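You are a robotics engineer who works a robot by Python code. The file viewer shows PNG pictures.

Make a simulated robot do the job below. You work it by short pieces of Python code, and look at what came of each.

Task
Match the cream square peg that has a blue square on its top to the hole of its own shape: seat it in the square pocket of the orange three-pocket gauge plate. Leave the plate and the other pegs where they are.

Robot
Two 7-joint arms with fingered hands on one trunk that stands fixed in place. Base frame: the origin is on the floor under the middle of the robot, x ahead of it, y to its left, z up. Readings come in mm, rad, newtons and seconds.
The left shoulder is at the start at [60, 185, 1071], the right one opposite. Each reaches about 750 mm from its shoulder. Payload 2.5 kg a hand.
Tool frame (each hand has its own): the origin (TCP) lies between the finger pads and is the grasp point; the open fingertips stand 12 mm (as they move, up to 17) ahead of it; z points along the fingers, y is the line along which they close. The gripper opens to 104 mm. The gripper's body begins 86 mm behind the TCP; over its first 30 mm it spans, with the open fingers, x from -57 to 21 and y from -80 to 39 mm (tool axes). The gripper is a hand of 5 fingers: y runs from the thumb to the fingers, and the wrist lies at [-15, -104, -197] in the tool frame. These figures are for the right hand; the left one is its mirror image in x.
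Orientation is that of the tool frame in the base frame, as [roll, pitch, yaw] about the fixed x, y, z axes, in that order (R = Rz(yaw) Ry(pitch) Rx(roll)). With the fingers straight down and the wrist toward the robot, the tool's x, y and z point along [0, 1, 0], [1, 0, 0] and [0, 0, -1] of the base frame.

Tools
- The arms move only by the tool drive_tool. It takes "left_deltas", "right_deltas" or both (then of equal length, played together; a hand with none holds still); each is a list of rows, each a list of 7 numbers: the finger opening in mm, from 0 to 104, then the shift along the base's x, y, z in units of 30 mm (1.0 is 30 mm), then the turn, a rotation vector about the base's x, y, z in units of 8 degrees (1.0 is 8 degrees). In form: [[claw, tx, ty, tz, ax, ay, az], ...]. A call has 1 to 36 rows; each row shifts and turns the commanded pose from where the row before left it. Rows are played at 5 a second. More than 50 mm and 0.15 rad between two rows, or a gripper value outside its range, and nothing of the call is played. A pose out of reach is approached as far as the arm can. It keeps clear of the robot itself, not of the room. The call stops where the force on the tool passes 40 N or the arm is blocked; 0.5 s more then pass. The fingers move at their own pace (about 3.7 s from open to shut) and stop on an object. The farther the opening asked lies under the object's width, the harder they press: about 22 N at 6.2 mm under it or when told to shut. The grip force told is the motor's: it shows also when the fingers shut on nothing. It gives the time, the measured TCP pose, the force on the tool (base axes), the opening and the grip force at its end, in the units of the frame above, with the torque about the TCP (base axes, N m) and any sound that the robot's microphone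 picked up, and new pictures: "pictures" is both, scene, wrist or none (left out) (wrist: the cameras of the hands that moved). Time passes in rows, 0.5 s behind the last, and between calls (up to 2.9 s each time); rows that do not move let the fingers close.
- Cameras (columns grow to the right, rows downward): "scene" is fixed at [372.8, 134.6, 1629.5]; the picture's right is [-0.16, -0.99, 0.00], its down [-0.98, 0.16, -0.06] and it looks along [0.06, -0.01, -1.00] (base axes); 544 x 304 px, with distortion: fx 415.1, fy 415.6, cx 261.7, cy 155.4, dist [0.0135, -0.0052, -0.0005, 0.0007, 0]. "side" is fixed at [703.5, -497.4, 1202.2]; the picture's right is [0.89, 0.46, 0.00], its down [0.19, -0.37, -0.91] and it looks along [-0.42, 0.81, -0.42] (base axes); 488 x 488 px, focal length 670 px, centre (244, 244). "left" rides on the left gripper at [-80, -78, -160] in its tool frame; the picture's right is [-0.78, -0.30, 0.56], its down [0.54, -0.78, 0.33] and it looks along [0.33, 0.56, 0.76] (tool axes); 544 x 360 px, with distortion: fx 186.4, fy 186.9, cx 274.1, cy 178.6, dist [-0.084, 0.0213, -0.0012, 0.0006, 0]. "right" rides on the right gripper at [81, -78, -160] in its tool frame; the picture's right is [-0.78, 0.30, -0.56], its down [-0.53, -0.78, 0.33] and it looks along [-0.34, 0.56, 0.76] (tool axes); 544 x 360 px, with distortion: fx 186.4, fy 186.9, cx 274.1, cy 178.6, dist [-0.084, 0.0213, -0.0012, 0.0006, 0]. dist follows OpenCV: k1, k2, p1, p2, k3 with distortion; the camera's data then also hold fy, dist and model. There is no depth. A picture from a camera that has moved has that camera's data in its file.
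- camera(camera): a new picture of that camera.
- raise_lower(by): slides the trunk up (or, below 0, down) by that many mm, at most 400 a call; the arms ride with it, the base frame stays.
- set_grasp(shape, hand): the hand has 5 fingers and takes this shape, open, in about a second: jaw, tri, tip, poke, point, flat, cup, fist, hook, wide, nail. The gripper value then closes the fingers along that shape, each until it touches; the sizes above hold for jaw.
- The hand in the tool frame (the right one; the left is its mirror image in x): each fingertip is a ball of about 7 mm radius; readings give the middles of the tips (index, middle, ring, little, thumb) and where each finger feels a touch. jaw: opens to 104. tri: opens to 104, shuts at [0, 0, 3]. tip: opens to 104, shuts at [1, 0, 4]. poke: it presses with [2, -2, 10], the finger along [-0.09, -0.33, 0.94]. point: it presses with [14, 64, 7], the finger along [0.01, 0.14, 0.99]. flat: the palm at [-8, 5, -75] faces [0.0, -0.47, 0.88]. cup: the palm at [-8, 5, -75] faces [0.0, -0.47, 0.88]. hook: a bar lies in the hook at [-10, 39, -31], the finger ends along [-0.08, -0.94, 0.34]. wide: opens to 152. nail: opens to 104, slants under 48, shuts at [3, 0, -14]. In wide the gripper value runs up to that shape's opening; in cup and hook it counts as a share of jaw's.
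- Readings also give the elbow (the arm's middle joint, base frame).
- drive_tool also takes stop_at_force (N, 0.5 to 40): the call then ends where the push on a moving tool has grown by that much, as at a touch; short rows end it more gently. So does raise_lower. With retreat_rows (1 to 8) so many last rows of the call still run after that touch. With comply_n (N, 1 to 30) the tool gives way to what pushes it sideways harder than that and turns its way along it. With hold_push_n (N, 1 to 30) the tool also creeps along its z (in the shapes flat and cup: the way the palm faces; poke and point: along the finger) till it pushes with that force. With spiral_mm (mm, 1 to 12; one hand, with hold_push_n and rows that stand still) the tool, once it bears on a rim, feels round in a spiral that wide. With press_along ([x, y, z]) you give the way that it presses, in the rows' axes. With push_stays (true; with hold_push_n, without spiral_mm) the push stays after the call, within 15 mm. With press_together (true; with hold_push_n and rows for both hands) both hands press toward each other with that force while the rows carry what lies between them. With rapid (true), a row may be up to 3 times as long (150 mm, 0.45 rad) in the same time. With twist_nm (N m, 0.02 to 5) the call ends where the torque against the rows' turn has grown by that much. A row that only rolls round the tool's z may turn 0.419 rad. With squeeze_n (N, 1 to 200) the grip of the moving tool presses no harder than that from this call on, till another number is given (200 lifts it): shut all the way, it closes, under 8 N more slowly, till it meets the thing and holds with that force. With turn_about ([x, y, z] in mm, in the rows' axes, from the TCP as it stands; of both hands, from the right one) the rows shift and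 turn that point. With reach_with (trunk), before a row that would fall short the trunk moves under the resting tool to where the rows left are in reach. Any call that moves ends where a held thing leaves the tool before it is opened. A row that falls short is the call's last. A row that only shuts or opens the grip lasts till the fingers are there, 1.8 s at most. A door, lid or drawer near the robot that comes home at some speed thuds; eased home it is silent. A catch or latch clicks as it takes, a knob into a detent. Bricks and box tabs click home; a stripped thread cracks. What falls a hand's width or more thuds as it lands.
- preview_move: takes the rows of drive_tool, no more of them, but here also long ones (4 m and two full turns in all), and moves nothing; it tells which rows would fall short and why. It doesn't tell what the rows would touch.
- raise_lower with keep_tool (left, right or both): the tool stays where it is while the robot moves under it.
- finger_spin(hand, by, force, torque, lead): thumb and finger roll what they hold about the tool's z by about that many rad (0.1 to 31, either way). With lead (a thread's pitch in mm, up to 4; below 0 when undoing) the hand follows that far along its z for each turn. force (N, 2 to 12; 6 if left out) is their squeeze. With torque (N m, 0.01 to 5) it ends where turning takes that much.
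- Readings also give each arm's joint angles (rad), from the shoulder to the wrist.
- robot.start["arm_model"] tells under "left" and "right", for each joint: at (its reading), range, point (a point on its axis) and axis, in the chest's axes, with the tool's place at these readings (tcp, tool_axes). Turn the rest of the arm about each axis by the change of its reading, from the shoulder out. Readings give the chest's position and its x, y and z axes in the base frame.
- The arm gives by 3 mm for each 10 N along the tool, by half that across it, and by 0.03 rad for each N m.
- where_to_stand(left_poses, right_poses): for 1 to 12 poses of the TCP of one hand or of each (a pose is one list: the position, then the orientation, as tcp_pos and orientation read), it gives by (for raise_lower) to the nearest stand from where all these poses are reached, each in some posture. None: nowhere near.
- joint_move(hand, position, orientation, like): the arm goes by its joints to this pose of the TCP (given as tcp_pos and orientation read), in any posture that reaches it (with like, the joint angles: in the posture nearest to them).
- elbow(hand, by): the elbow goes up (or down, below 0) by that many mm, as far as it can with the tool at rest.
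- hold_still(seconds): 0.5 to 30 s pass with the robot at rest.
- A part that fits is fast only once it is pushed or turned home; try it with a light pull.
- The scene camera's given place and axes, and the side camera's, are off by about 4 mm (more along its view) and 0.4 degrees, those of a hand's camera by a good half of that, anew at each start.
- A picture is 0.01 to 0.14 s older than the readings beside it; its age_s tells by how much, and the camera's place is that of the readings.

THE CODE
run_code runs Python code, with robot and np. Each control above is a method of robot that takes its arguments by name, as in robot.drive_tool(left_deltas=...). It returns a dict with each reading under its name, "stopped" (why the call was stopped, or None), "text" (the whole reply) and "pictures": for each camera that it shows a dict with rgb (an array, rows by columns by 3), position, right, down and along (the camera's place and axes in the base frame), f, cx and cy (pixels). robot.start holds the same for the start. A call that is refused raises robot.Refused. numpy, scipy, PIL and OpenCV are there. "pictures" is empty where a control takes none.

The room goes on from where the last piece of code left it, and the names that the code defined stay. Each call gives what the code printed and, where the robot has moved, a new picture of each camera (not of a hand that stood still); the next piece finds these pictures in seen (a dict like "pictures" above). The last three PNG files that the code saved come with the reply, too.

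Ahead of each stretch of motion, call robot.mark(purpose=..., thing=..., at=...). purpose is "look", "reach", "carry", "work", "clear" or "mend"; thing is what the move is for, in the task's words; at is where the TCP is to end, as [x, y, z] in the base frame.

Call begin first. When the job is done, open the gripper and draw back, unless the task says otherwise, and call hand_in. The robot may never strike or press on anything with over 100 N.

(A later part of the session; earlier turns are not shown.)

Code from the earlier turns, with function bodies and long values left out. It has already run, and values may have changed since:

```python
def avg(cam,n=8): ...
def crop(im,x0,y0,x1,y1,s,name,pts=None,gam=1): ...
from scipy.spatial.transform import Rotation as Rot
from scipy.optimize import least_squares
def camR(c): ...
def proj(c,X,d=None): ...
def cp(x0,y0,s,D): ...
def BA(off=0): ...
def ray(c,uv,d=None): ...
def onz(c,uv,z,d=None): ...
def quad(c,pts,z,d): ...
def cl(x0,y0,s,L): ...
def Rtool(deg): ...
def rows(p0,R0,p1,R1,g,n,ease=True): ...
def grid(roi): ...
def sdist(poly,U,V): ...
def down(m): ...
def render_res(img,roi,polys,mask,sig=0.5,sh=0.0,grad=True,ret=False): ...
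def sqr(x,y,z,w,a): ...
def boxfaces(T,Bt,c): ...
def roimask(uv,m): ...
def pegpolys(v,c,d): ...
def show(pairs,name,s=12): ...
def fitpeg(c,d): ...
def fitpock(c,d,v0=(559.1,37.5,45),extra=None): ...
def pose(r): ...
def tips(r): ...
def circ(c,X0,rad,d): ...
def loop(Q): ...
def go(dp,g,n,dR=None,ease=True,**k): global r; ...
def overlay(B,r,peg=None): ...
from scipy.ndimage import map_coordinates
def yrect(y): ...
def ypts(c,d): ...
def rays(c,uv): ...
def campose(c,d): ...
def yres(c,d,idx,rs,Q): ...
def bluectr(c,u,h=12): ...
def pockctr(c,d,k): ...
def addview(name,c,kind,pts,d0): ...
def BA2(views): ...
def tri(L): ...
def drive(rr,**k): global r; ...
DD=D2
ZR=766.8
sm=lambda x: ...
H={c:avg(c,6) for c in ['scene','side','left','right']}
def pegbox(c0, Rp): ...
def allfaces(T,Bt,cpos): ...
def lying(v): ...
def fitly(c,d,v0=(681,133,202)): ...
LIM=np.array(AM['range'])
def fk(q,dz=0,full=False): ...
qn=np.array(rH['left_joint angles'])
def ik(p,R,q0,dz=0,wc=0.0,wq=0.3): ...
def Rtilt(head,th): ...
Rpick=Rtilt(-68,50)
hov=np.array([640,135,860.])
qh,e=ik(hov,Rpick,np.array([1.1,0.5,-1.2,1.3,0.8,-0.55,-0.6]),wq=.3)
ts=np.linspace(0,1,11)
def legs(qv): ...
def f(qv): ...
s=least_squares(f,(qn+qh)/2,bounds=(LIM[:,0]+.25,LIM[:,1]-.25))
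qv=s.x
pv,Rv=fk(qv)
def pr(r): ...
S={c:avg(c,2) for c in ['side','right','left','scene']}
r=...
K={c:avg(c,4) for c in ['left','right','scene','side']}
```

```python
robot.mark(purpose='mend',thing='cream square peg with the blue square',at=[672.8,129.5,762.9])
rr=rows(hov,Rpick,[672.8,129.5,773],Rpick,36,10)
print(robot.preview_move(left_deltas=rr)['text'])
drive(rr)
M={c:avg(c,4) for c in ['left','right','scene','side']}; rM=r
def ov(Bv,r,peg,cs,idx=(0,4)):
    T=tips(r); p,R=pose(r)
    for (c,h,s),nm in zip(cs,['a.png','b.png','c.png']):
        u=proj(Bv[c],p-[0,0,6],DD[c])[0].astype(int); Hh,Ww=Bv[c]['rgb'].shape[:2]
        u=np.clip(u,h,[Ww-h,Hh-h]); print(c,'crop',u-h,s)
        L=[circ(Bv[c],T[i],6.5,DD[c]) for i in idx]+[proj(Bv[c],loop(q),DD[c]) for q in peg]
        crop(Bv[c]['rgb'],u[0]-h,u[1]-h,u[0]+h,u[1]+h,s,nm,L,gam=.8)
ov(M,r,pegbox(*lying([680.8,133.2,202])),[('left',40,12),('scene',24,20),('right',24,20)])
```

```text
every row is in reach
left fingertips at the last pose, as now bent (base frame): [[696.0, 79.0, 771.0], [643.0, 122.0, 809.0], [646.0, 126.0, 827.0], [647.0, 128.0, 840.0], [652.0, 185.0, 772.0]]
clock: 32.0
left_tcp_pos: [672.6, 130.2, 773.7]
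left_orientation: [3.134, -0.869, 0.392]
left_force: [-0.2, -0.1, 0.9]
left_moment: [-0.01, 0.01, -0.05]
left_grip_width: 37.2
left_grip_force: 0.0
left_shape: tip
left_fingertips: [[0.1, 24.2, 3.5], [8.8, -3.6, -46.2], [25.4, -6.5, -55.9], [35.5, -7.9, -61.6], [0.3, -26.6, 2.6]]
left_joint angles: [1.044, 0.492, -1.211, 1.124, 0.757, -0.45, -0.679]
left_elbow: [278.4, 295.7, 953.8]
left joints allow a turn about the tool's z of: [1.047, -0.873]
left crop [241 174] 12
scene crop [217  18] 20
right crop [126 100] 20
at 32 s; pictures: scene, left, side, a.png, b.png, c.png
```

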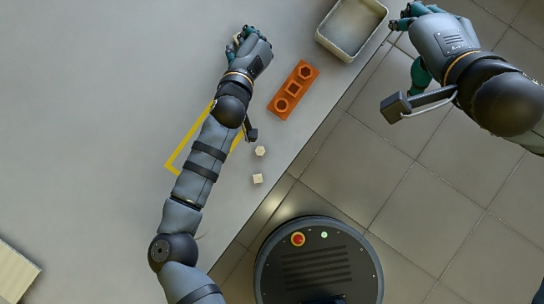

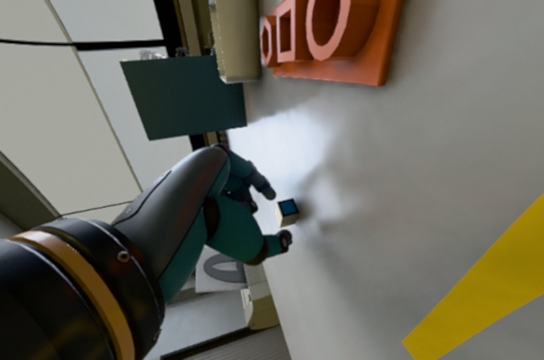

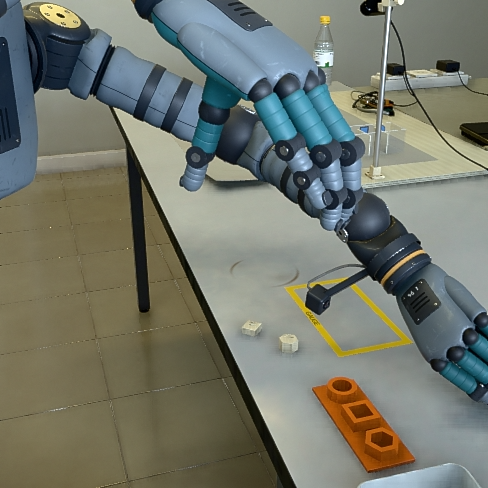

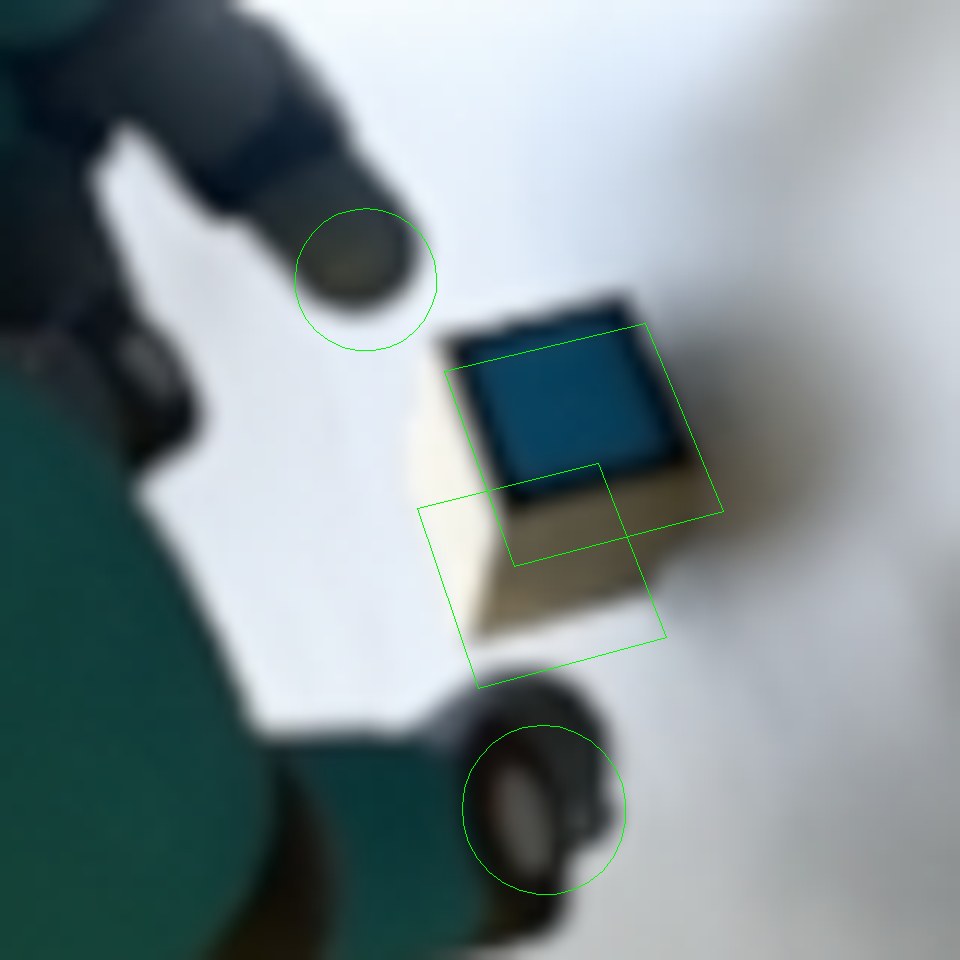

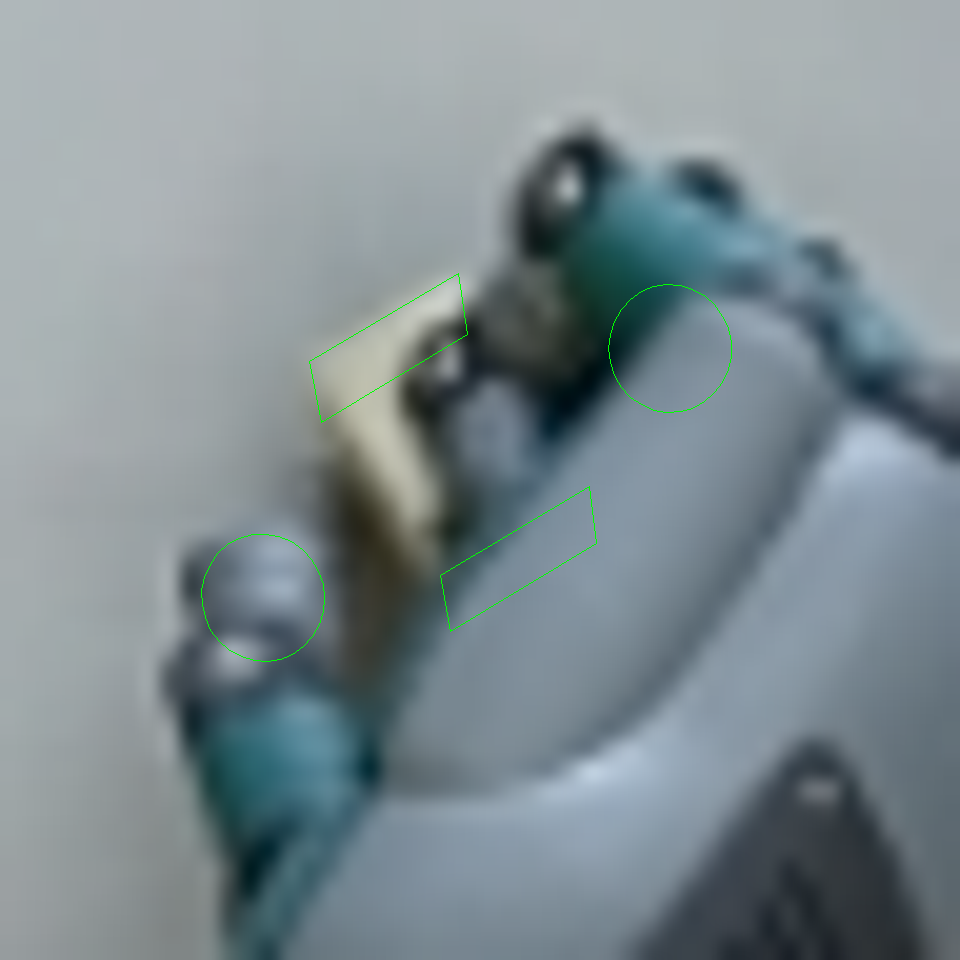

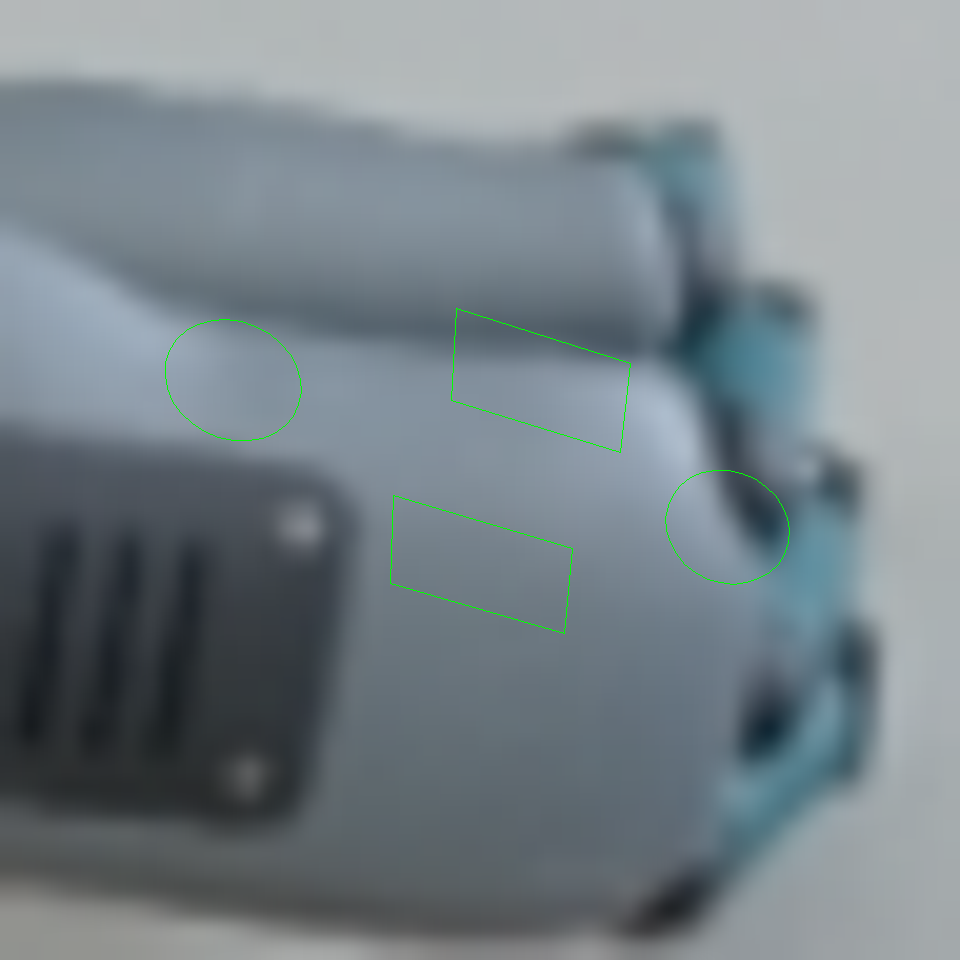

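```python
rr=rows(np.zeros(3),Rpick,[0.5,-1.3,-10.5],Rpick,27,3)+[[0,0,0,0,0,0,0]]*3
drive(rr,squeeze_n=7,stop_at_force=8)
N={c:avg(c,4) for c in ['left','scene']}; rN=r
ov(N,r,pegbox(*lying([680.8,133.2,202])),[('left',40,12),('scene',24,20)])
```

```text
clock: 34.7
left_tcp_pos: [674.9, 128.9, 763.1]
left_orientation: [3.134, -0.869, 0.392]
left_force: [0.5, -0.7, 0.3]
left_mean force: [-0.07, 0.15, 0.15]
left_moment: [0.0, 0.0, 0.01]
left_grip_width: 9.3
left_grip_force: 6.4
left_shape: tip
left_fingertips: [[-1.2, 13.9, 5.6], [7.5, -3.5, -55.3], [25.2, -7.3, -63.0], [35.9, -7.5, -68.8], [0.0, -15.1, 2.6]]
left_touch: [[-1.3, 10.0, 5.0], -, -, -, [0.1, -9.7, 4.7]]
left_joint angles: [1.031, 0.471, -1.215, 1.086, 0.752, -0.422, -0.688]
left_elbow: [274.7, 290.8, 949.1]
left joints allow a turn about the tool's z of: [0.873, -0.873]
left crop [241 172] 12
scene crop [217  19] 20
at 35 s; pictures: scene, left, side, a.png, b.png
```

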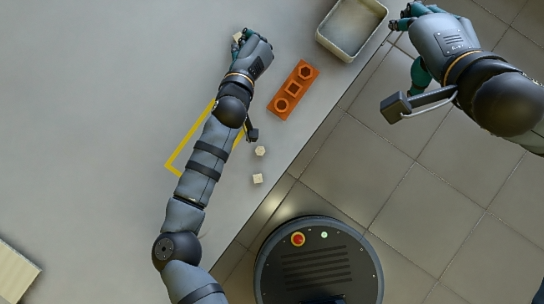

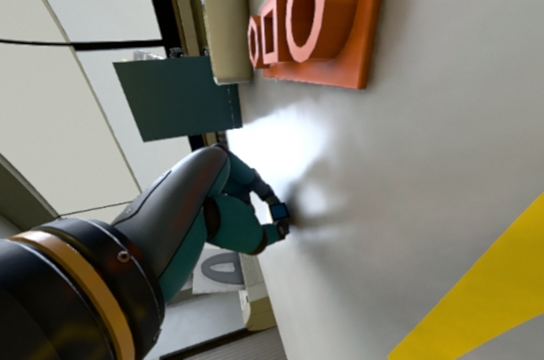

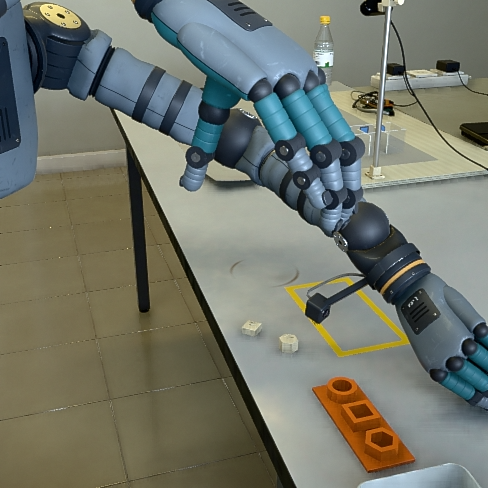

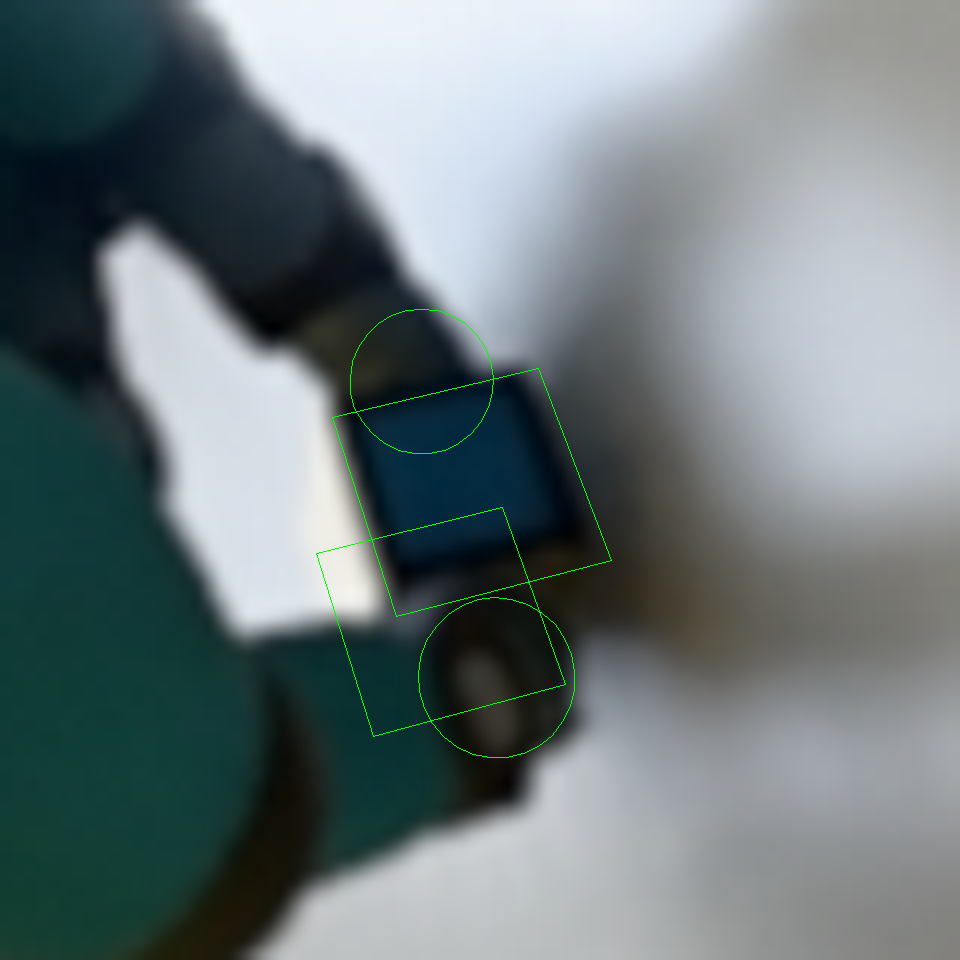

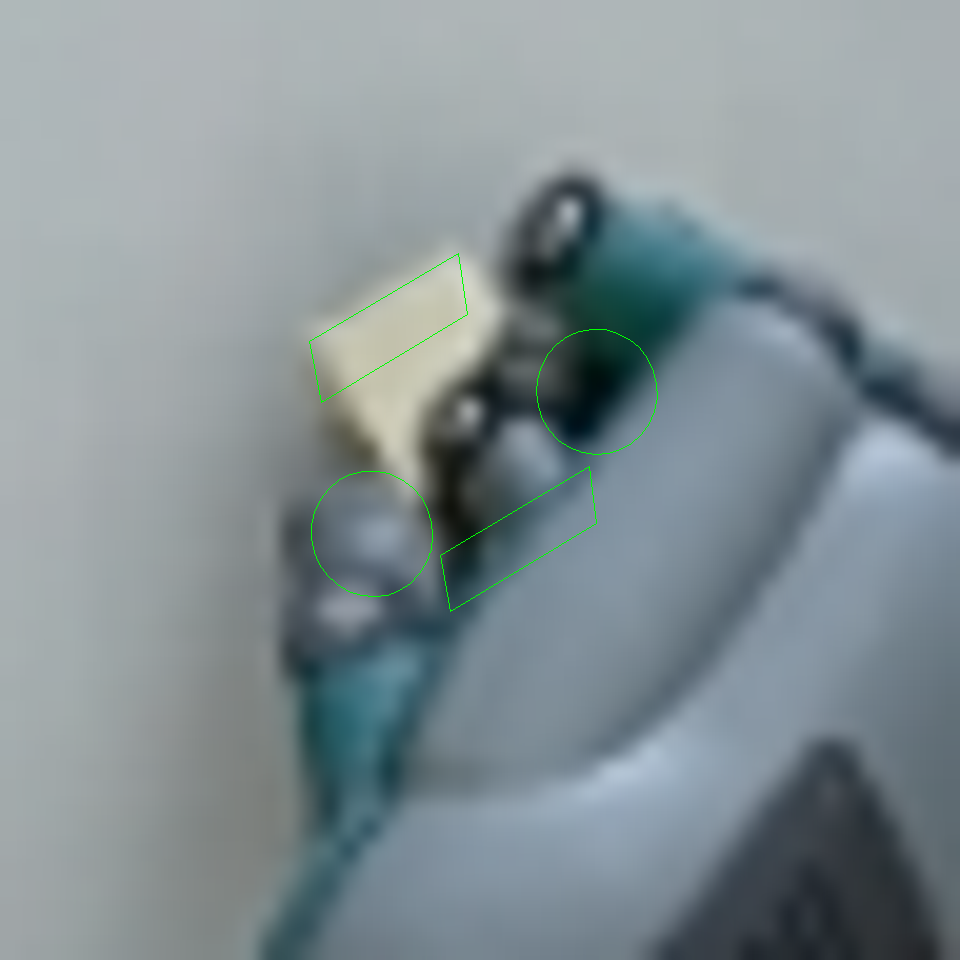

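```python
pP=np.array([673.3,128.2,762.5]); pL=pP+[-3,0,24]
pE=np.array([556.,39.,800.])
def carrypath(n=28):
    t=np.linspace(0,1,n+1); e=.5*t+.5*sm(t)
    xy=sm(t/.7); yy=sm((t-.35)/.65)
    Pp=np.c_[pL[0]+(pE[0]-pL[0])*xy,pL[1]+(pE[1]-pL[1])*yy,pL[2]+(pE[2]-pL[2])*sm(t/.4)]
    return Pp,[Rtilt(-68+112.7*a,50-90*a) for a in e]
def torows(Pp,Rs,g=0): return [[g]+list((Pp[i+1]-Pp[i])/30)+list(np.degrees((Rs[i+1]*Rs[i].inv()).as_rotvec())/8) for i in range(len(Rs)-1)]
Pp,Rs=carrypath(); q=np.array(rN['left_joint angles'])
for i,(p,R) in enumerate(zip(Pp,Rs)):
    q,e=ik(p,R,q); J=fk(q,full=True)[2]
    if i%2==0: print(p.round(),q.round(2),round(e,1),'elb',J[3].round(),'wr',J[5].round(),'cam',(p+R.apply([-80,-78,-160])).round())
rr=torows(Pp,Rs); print(np.linalg.norm(np.array(rr)[:,4:],axis=1).max()*8)
lift=rows(pP,Rpick,pL,Rpick,0,4)
print(robot.preview_move(left_deltas=lift+rr)['text'])
robot.mark(purpose='carry',thing='cream square peg with the blue square',at=[556.,39.,778.])
drive(lift)
O={c:avg(c,4) for c in ['left','scene']}; rO=r
ov(O,r,[],[('left',40,12),('scene',24,20)])
```

```text
[670. 128. 786.] [ 1.06  0.5  -1.21  1.15  0.76 -0.48 -0.68] 0.0 elb [279. 297. 957.] wr [500. 172. 925.] cam [480. 135. 828.]
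[667. 128. 788.] [ 1.06  0.47 -1.17  1.15  0.7  -0.59 -0.56] 0.0 elb [282. 291. 957.] wr [502. 162. 935.] cam [479. 121. 841.]
[658. 128. 790.] [ 1.07  0.45 -1.14  1.18  0.65 -0.72 -0.42] 0.0 elb [285. 286. 958.] wr [502. 151. 949.] cam [477. 103. 858.]
[645. 128. 794.] [ 1.08  0.44 -1.1   1.22  0.63 -0.87 -0.26] 0.0 elb [287. 283. 960.] wr [500. 141. 964.] cam [475.  85. 879.]
[629. 128. 797.] [ 1.08  0.43 -1.06  1.25  0.62 -1.01 -0.1 ] 0.0 elb [288. 281. 960.] wr [497. 136. 978.] cam [474.  68. 900.]
[611. 128. 800.] [ 1.06  0.43 -1.01  1.3   0.62 -1.13  0.08] 0.0 elb [287. 282. 958.] wr [493. 135. 989.] cam [476.  57. 921.]
[594. 125. 800.] [ 1.03  0.44 -0.96  1.35  0.62 -1.22  0.27] 0.0 elb [283. 285. 953.] wr [486. 136. 995.] cam [480.  48. 938.]
[579. 116. 800.] [ 0.99  0.44 -0.9   1.42  0.6  -1.3   0.49] 0.0 elb [277. 286. 943.] wr [476. 135. 998.] cam [483.  40. 952.]
[566. 104. 800.] [ 0.92  0.44 -0.84  1.5   0.56 -1.35  0.71] 0.0 elb [269. 286. 931.] wr [462. 132. 996.] cam [486.  35. 964.]
[558.  90. 800.] [ 0.85  0.43 -0.79  1.58  0.49 -1.37  0.93] 0.0 elb [260. 283. 916.] wr [447. 127. 991.] cam [488.  31. 972.]
[556.  76. 800.] [ 0.78  0.4  -0.75  1.63  0.39 -1.38  1.14] 0.0 elb [251. 276. 901.] wr [434. 117. 983.] cam [489.  27. 977.]
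[556.  62. 800.] [ 0.71  0.35 -0.72  1.68  0.26 -1.38  1.34] 0.0 elb [241. 265. 886.] wr [420. 103. 972.] cam [488.  23. 979.]
[556.  50. 800.] [ 0.65  0.3  -0.71  1.71  0.12 -1.38  1.51] 0.0 elb [231. 253. 872.] wr [406.  88. 961.] cam [483.  19. 978.]
[556.  42. 800.] [ 0.6   0.26 -0.71  1.73 -0.01 -1.37  1.66] 0.0 elb [222. 241. 861.] wr [394.  74. 950.] cam [477.  15. 976.]
[556.  39. 800.] [ 0.55  0.23 -0.72  1.74 -0.12 -1.37  1.77] 0.0 elb [214. 232. 853.] wr [384.  64. 941.] cam [471.  14. 974.]
6.4313106910094096
every row is in reach
left fingertips at the last pose, as now bent (base frame): [[569.0, 46.0, 796.0], [524.0, 67.0, 837.0], [509.0, 76.0, 832.0], [500.0, 85.0, 829.0], [547.0, 27.0, 797.0]]
clock: 35.9
left_tcp_pos: [670.0, 128.3, 785.3]
left_orientation: [3.134, -0.869, 0.392]
left_force: [-0.8, -0.1, 0.0]
left_moment: [-0.02, -0.02, 0.0]
left_grip_width: 9.3
left_grip_force: 7.6
left_shape: tip
left_fingertips: [[-1.2, 13.9, 5.6], [8.2, -1.7, -58.0], [24.9, -4.6, -64.4], [36.7, -4.6, -70.5], [0.0, -15.1, 2.6]]
left_touch: [[-0.5, 9.1, 5.1], -, -, -, [-0.3, -10.1, 4.1]]
left_joint angles: [1.054, 0.51, -1.197, 1.173, 0.745, -0.496, -0.66]
left_elbow: [277.5, 300.3, 957.2]
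left joints allow a turn about the tool's z of: [1.047, -1.047]
left crop [242 171] 12
scene crop [217  17] 20
at 36 s; pictures: scene, left, side, a.png, b.png
```

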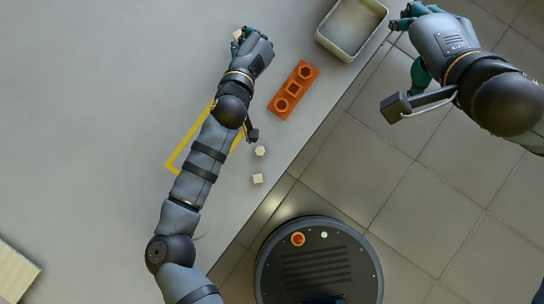

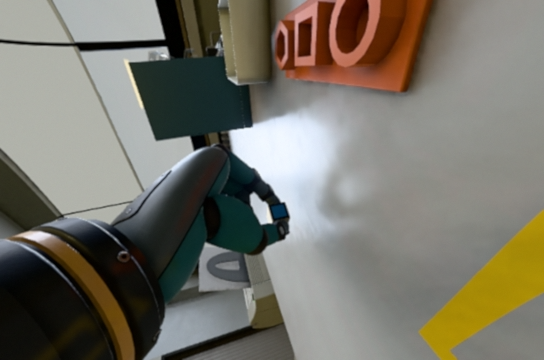

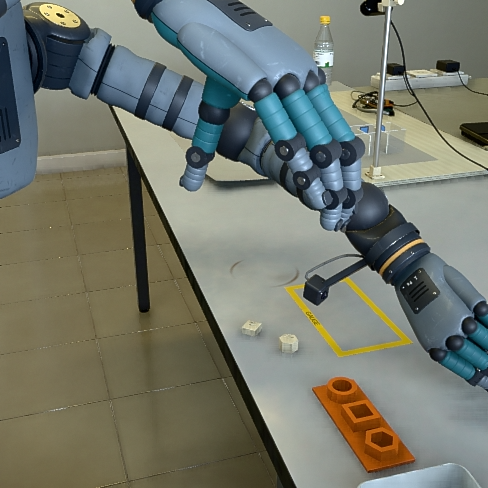

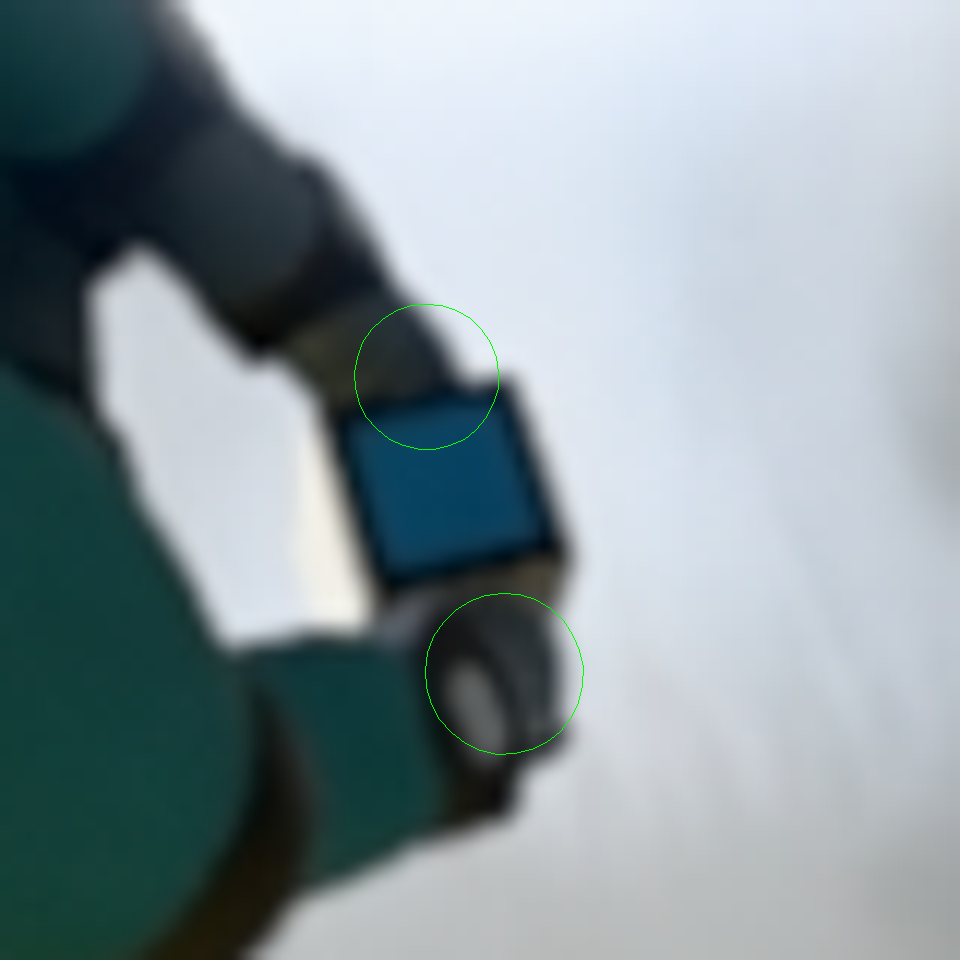

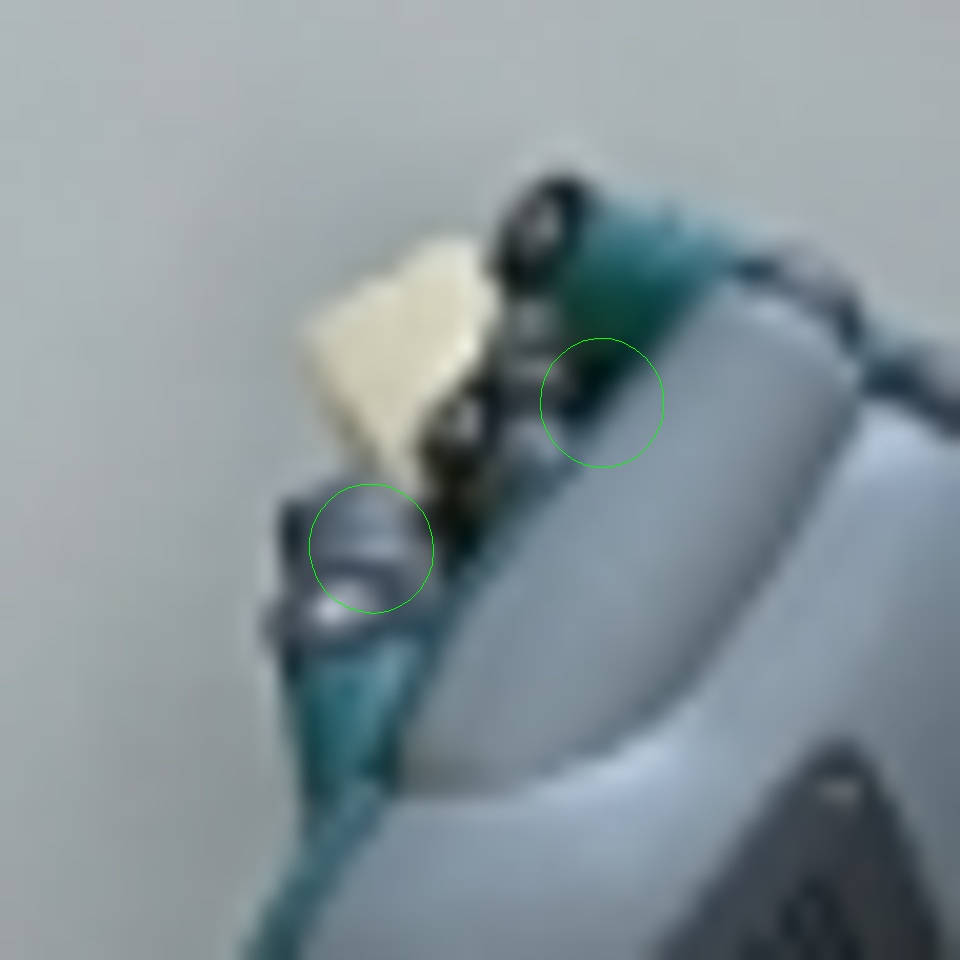

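```python
drive(rr)
U1={c:avg(c,5) for c in ['left','scene','side','right']}; rU1=r
ov(U1,r,[sqr(558.6,36.9,ZR,19,44.7)],[('side',45,11),('left',40,12),('right',24,20)],idx=())
```

```text
clock: 42.3
left_tcp_pos: [554.8, 39.3, 801.3]
left_orientation: [-3.14, 0.702, 2.352]
left_force: [0.8, 0.3, -0.4]
left_moment: [-0.01, -0.03, -0.01]
left_grip_width: 9.8
left_grip_force: 6.8
left_shape: tip
left_fingertips: [[-1.0, 13.7, 5.3], [8.2, -1.7, -58.0], [24.3, -4.1, -66.2], [36.7, -4.6, -70.5], [-2.0, -16.6, 3.0]]
left_touch: [[-0.2, 7.9, 4.8], -, -, -, [-0.4, -10.3, 4.5]]
left_joint angles: [0.545, 0.23, -0.716, 1.761, -0.122, -1.375, 1.766]
left_elbow: [212.4, 234.5, 851.4]
left joints allow a turn about the tool's z of: [6.283, -2.443]
side crop [314 339] 11
left crop [235 174] 12
right crop [130 158] 20
at 42 s; pictures: scene, left, side, a.png, b.png, c.png
```

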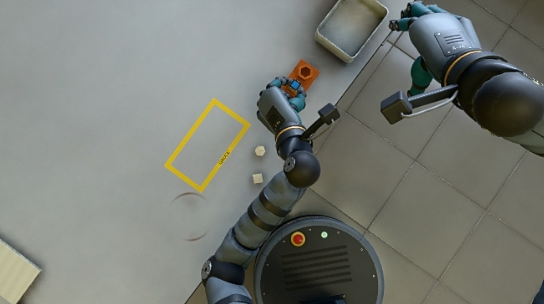

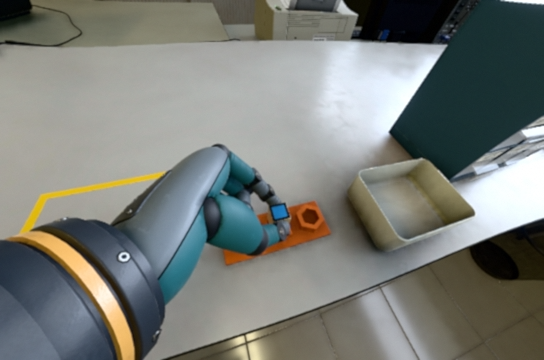

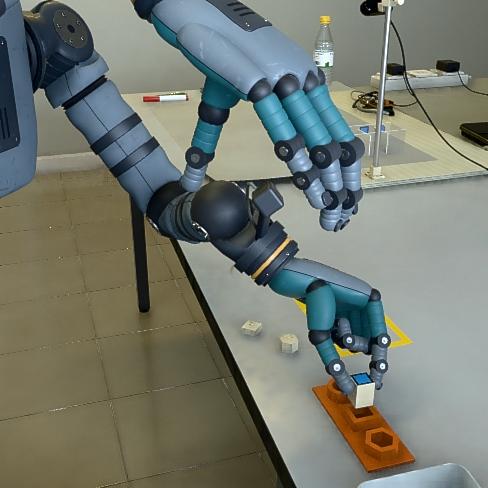

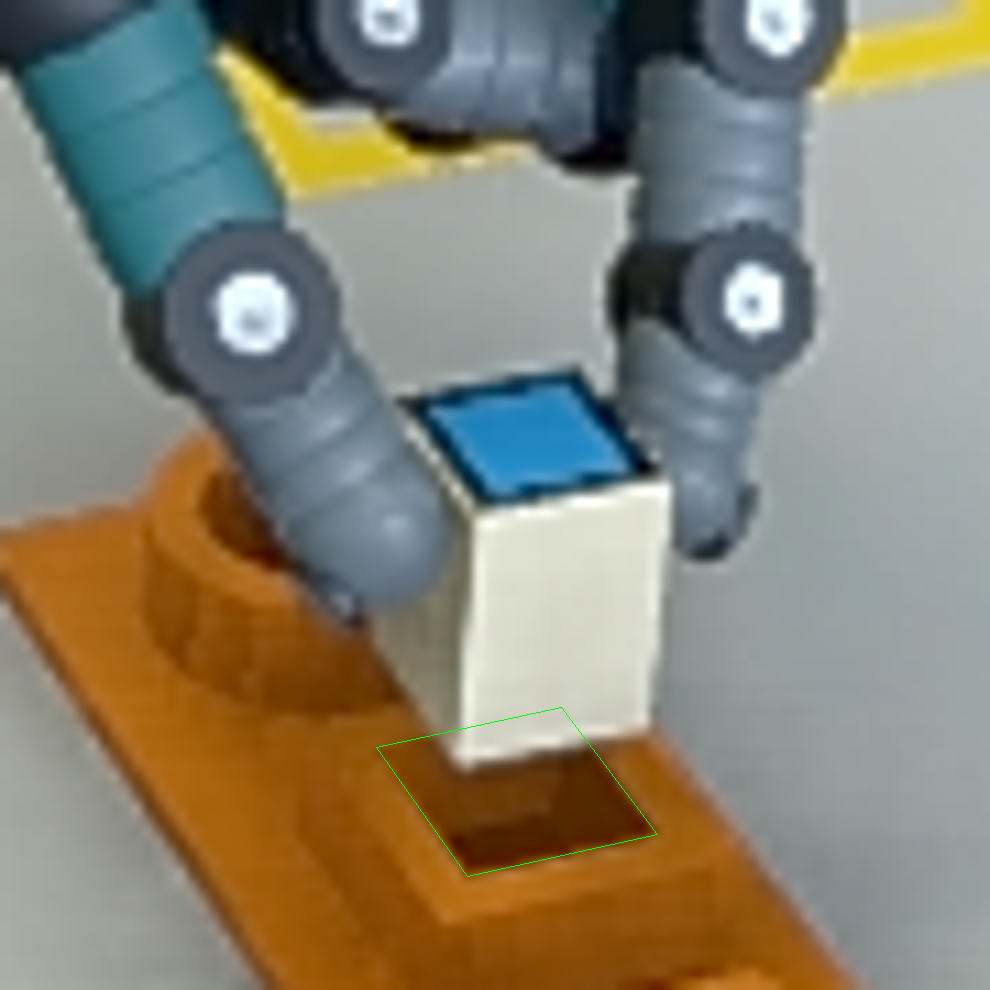

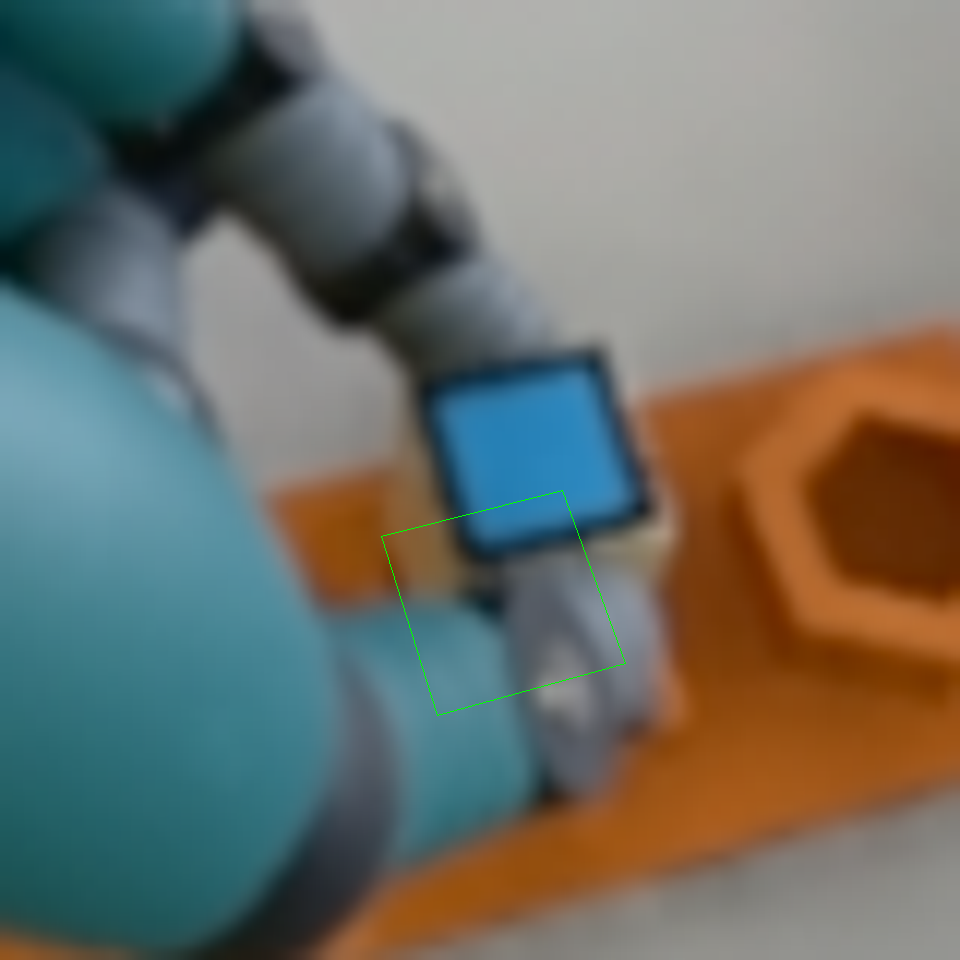

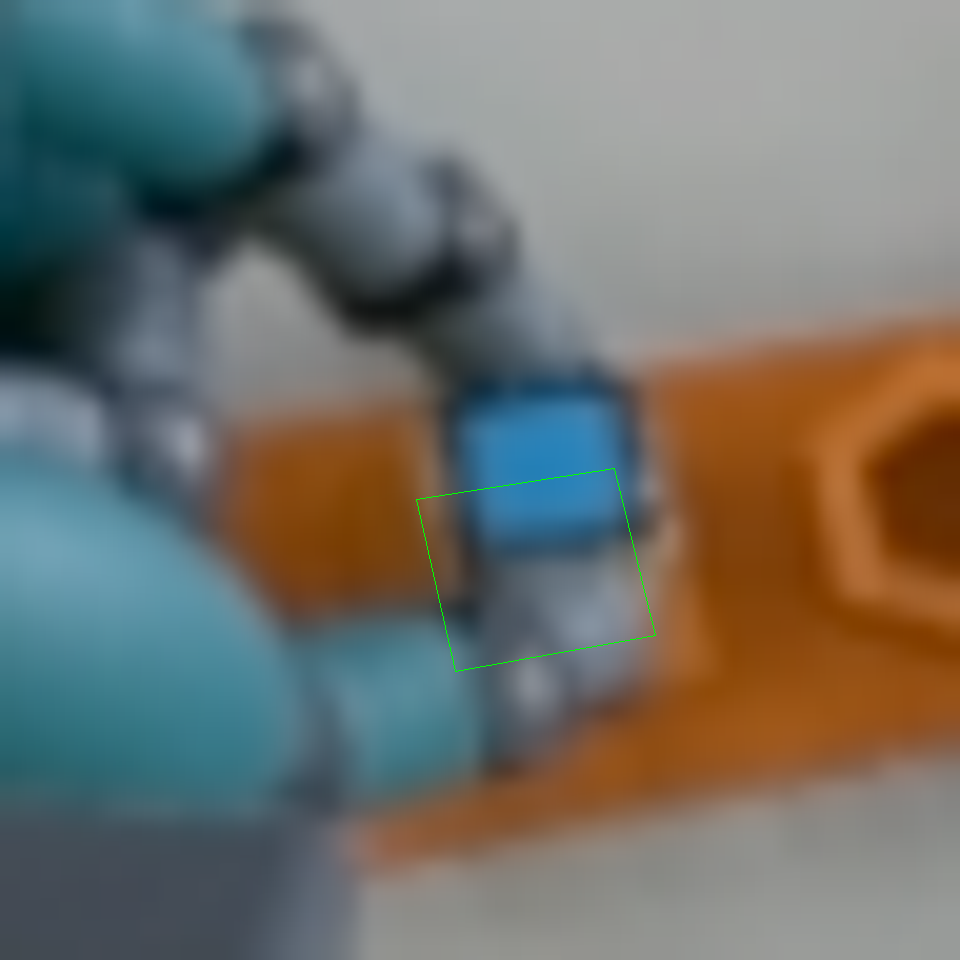

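```python
def edgepts(c,d,a,b,ch,sign_pt,hw=1.8,ts=np.linspace(.15,.85,14),pol=None):
    # sign_pt: 3D point on the inner side; pol=-1: value falls outward
    im=c['rgb']@np.array(ch,float); out=[]
    ua,ub,ui=proj(c,[a,b,sign_pt],d); e=(ub-ua)/np.linalg.norm(ub-ua); n=np.array([-e[1],e[0]])
    if n@(ui-ua)>0:n=-n
    s=np.linspace(-hw,hw,37)
    for t in ts:
        u=proj(c,a+(b-a)*t,d)[0]; prf=map_coordinates(im,(u+s[:,None]*n)[:,::-1].T,order=1)
        g=np.diff(prf)*(pol or np.sign(prf[-1]-prf[0])); g=np.clip(g,0,None); sm_=(s[1:]+s[:-1])/2
        if g.sum()<10: continue
        g=np.clip(g-.15*g.max(),0,None); out.append(u+n*(g@sm_/g.sum()))
    return np.array(out)
LUM=[.3,.59,.11]
def pegpose(v): return np.array(v[:3]),Rot.from_rotvec(np.radians([v[3],v[4],0]))*Rot.from_euler('z',v[5],degrees=True)  # bottom centre
def pegedges(v,cname):
    p,R=pegpose(v); w,wb,hh=v[6]/2,v[7],v[8]; f=lambda x:p+R.apply(x); E=[]
    Q=sqr(0,0,hh+.2,wb,0)
    for i in range(4): E.append((f(Q[i]),f(Q[(i+1)%4]),[0,.5,.5],f([0,0,hh]),-1,1.3))
    if cname=='side':
        m=f([0,-w,hh/2])
        E+=[(f([-w,-w,0]),f([-w,-w,hh]),LUM,m,-1,1.8),(f([w,-w,0]),f([w,-w,hh]),LUM,m,-1,1.8),(f([-w,-w,0]),f([w,-w,0]),LUM,m,-1,1.8)]
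    return E
def localref(S):
    out={}
    for cn,c in S.items():
        c=dict(c)
        if cn!='side':
            du=pockctr(c,DD[cn],'he')-proj(c,HE,DD[cn])[0]; c['cx']+=du[0]; c['cy']+=du[1]; print(cn,du)
        out[cn]=c
    return out
HE=onz(H['side'],pockctr(H['side'],DD['side'],'he'),ZR,DD['side']); SQ=onz(H['side'],pockctr(H['side'],DD['side'],'sq'),ZR,DD['side']); RO=onz(H['side'],pockctr(H['side'],DD['side'],'ro'),ZR,DD['side'])
print(HE,SQ,RO,np.degrees(np.arctan2(*(HE-RO)[1::-1])))
def fitheld(S,v0,wts=dict(side=1,left=.5,right=.6,scene=.6)):
    S=localref(S); v=np.array(v0,float)
    for it in range(5):
        ob={cn:[edgepts(S[cn],DD[cn],a,b,ch,m,hw,pol=pol) for a,b,ch,m,pol,hw in pegedges(v,cn)] for cn in wts}
        def res(v,split=False):
            out=[]
            for cn in wts:
                for (a,b,*_),o in zip(pegedges(v,cn),ob[cn]):
                    if len(o)==0: continue
                    ua,ub=proj(S[cn],[a,b],DD[cn]); e=(ub-ua)/np.linalg.norm(ub-ua); out.append(((o-ua)@[-e[1],e[0]])*wts[cn]/.3)
            if split: return out
            return np.r_[np.concatenate(out),(v[6:]-[18.3,13.2,27])/[.2,.3,.2]]
        s=least_squares(res,v,loss='soft_l1'); v=s.x
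    print('v',v); print('sd',np.sqrt(np.diag(np.linalg.inv(s.jac.T@s.jac)))); print(np.array([o.mean()*.3 for o in res(v,True)]).round(2))
    return v,S
v1,S1=fitheld(U1,[558.3,36.8,778,0,0,43,18.3,13.2,27])
fitheld(U1,v1,dict(side=1,right=.6,scene=.6));fitheld(U1,v1,dict(side=1,left=.6))
def pegq(v):
    p,R=pegpose(v); return [p+R.apply(sqr(0,0,z,w,0)) for z,w in ((0,v[6]),(v[8],v[6]),(v[8]+.2,v[7]))]
ov(S1,r,pegq(v1),[('side',32,15),('left',25,18),('right',16,28)],idx=())
```

```text
[589.866   5.738 766.8  ] [558.906  36.693 766.8  ] [527.776  67.696 766.8  ] -44.93957205872867
left [-0.365  1.787]
scene [-0.077  0.229]
right [-0.344  0.233]
v [557.402  36.72  778.552   0.248  -0.648  42.402  18.744  13.013  27.077]
sd [0.218 0.334 0.171 0.687 0.464 0.669 0.165 0.104 0.16 ]
[-0.03  0.11 -0.03  0.24 -0.04  0.04  0.02  0.05  0.13 -0.01 -0.08 -0.15 -0.15 -0.09 -0.09 -0.09 -0.13 -0.09 -0.12]
left [-0.365  1.787]
scene [-0.077  0.229]
right [-0.344  0.233]
v [557.437  36.728 778.571   0.304  -0.57   42.168  18.702  12.98   27.107]
sd [0.23  0.389 0.201 0.772 0.484 0.73  0.168 0.131 0.175]
[-0.02  0.18 -0.03  0.2  -0.05  0.04  0.02 -0.12 -0.13 -0.1  -0.1  -0.06 -0.11 -0.11 -0.13]
left [-0.365  1.787]
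scene [-0.077  0.229]
right [-0.344  0.233]
v [557.414  36.354 778.657  -0.608  -0.747  42.691  18.769  13.287  26.956]
sd [0.217 0.328 0.168 0.676 0.461 0.665 0.167 0.108 0.15 ]
[-0.07  0.01 -0.04  0.17 -0.04  0.06 -0.01 -0.03  0.1  -0.06 -0.13]
side crop [327 352] 15
left crop [249 191] 18
right crop [138 166] 28
at 42 s; pictures: a.png, b.png, c.png
```

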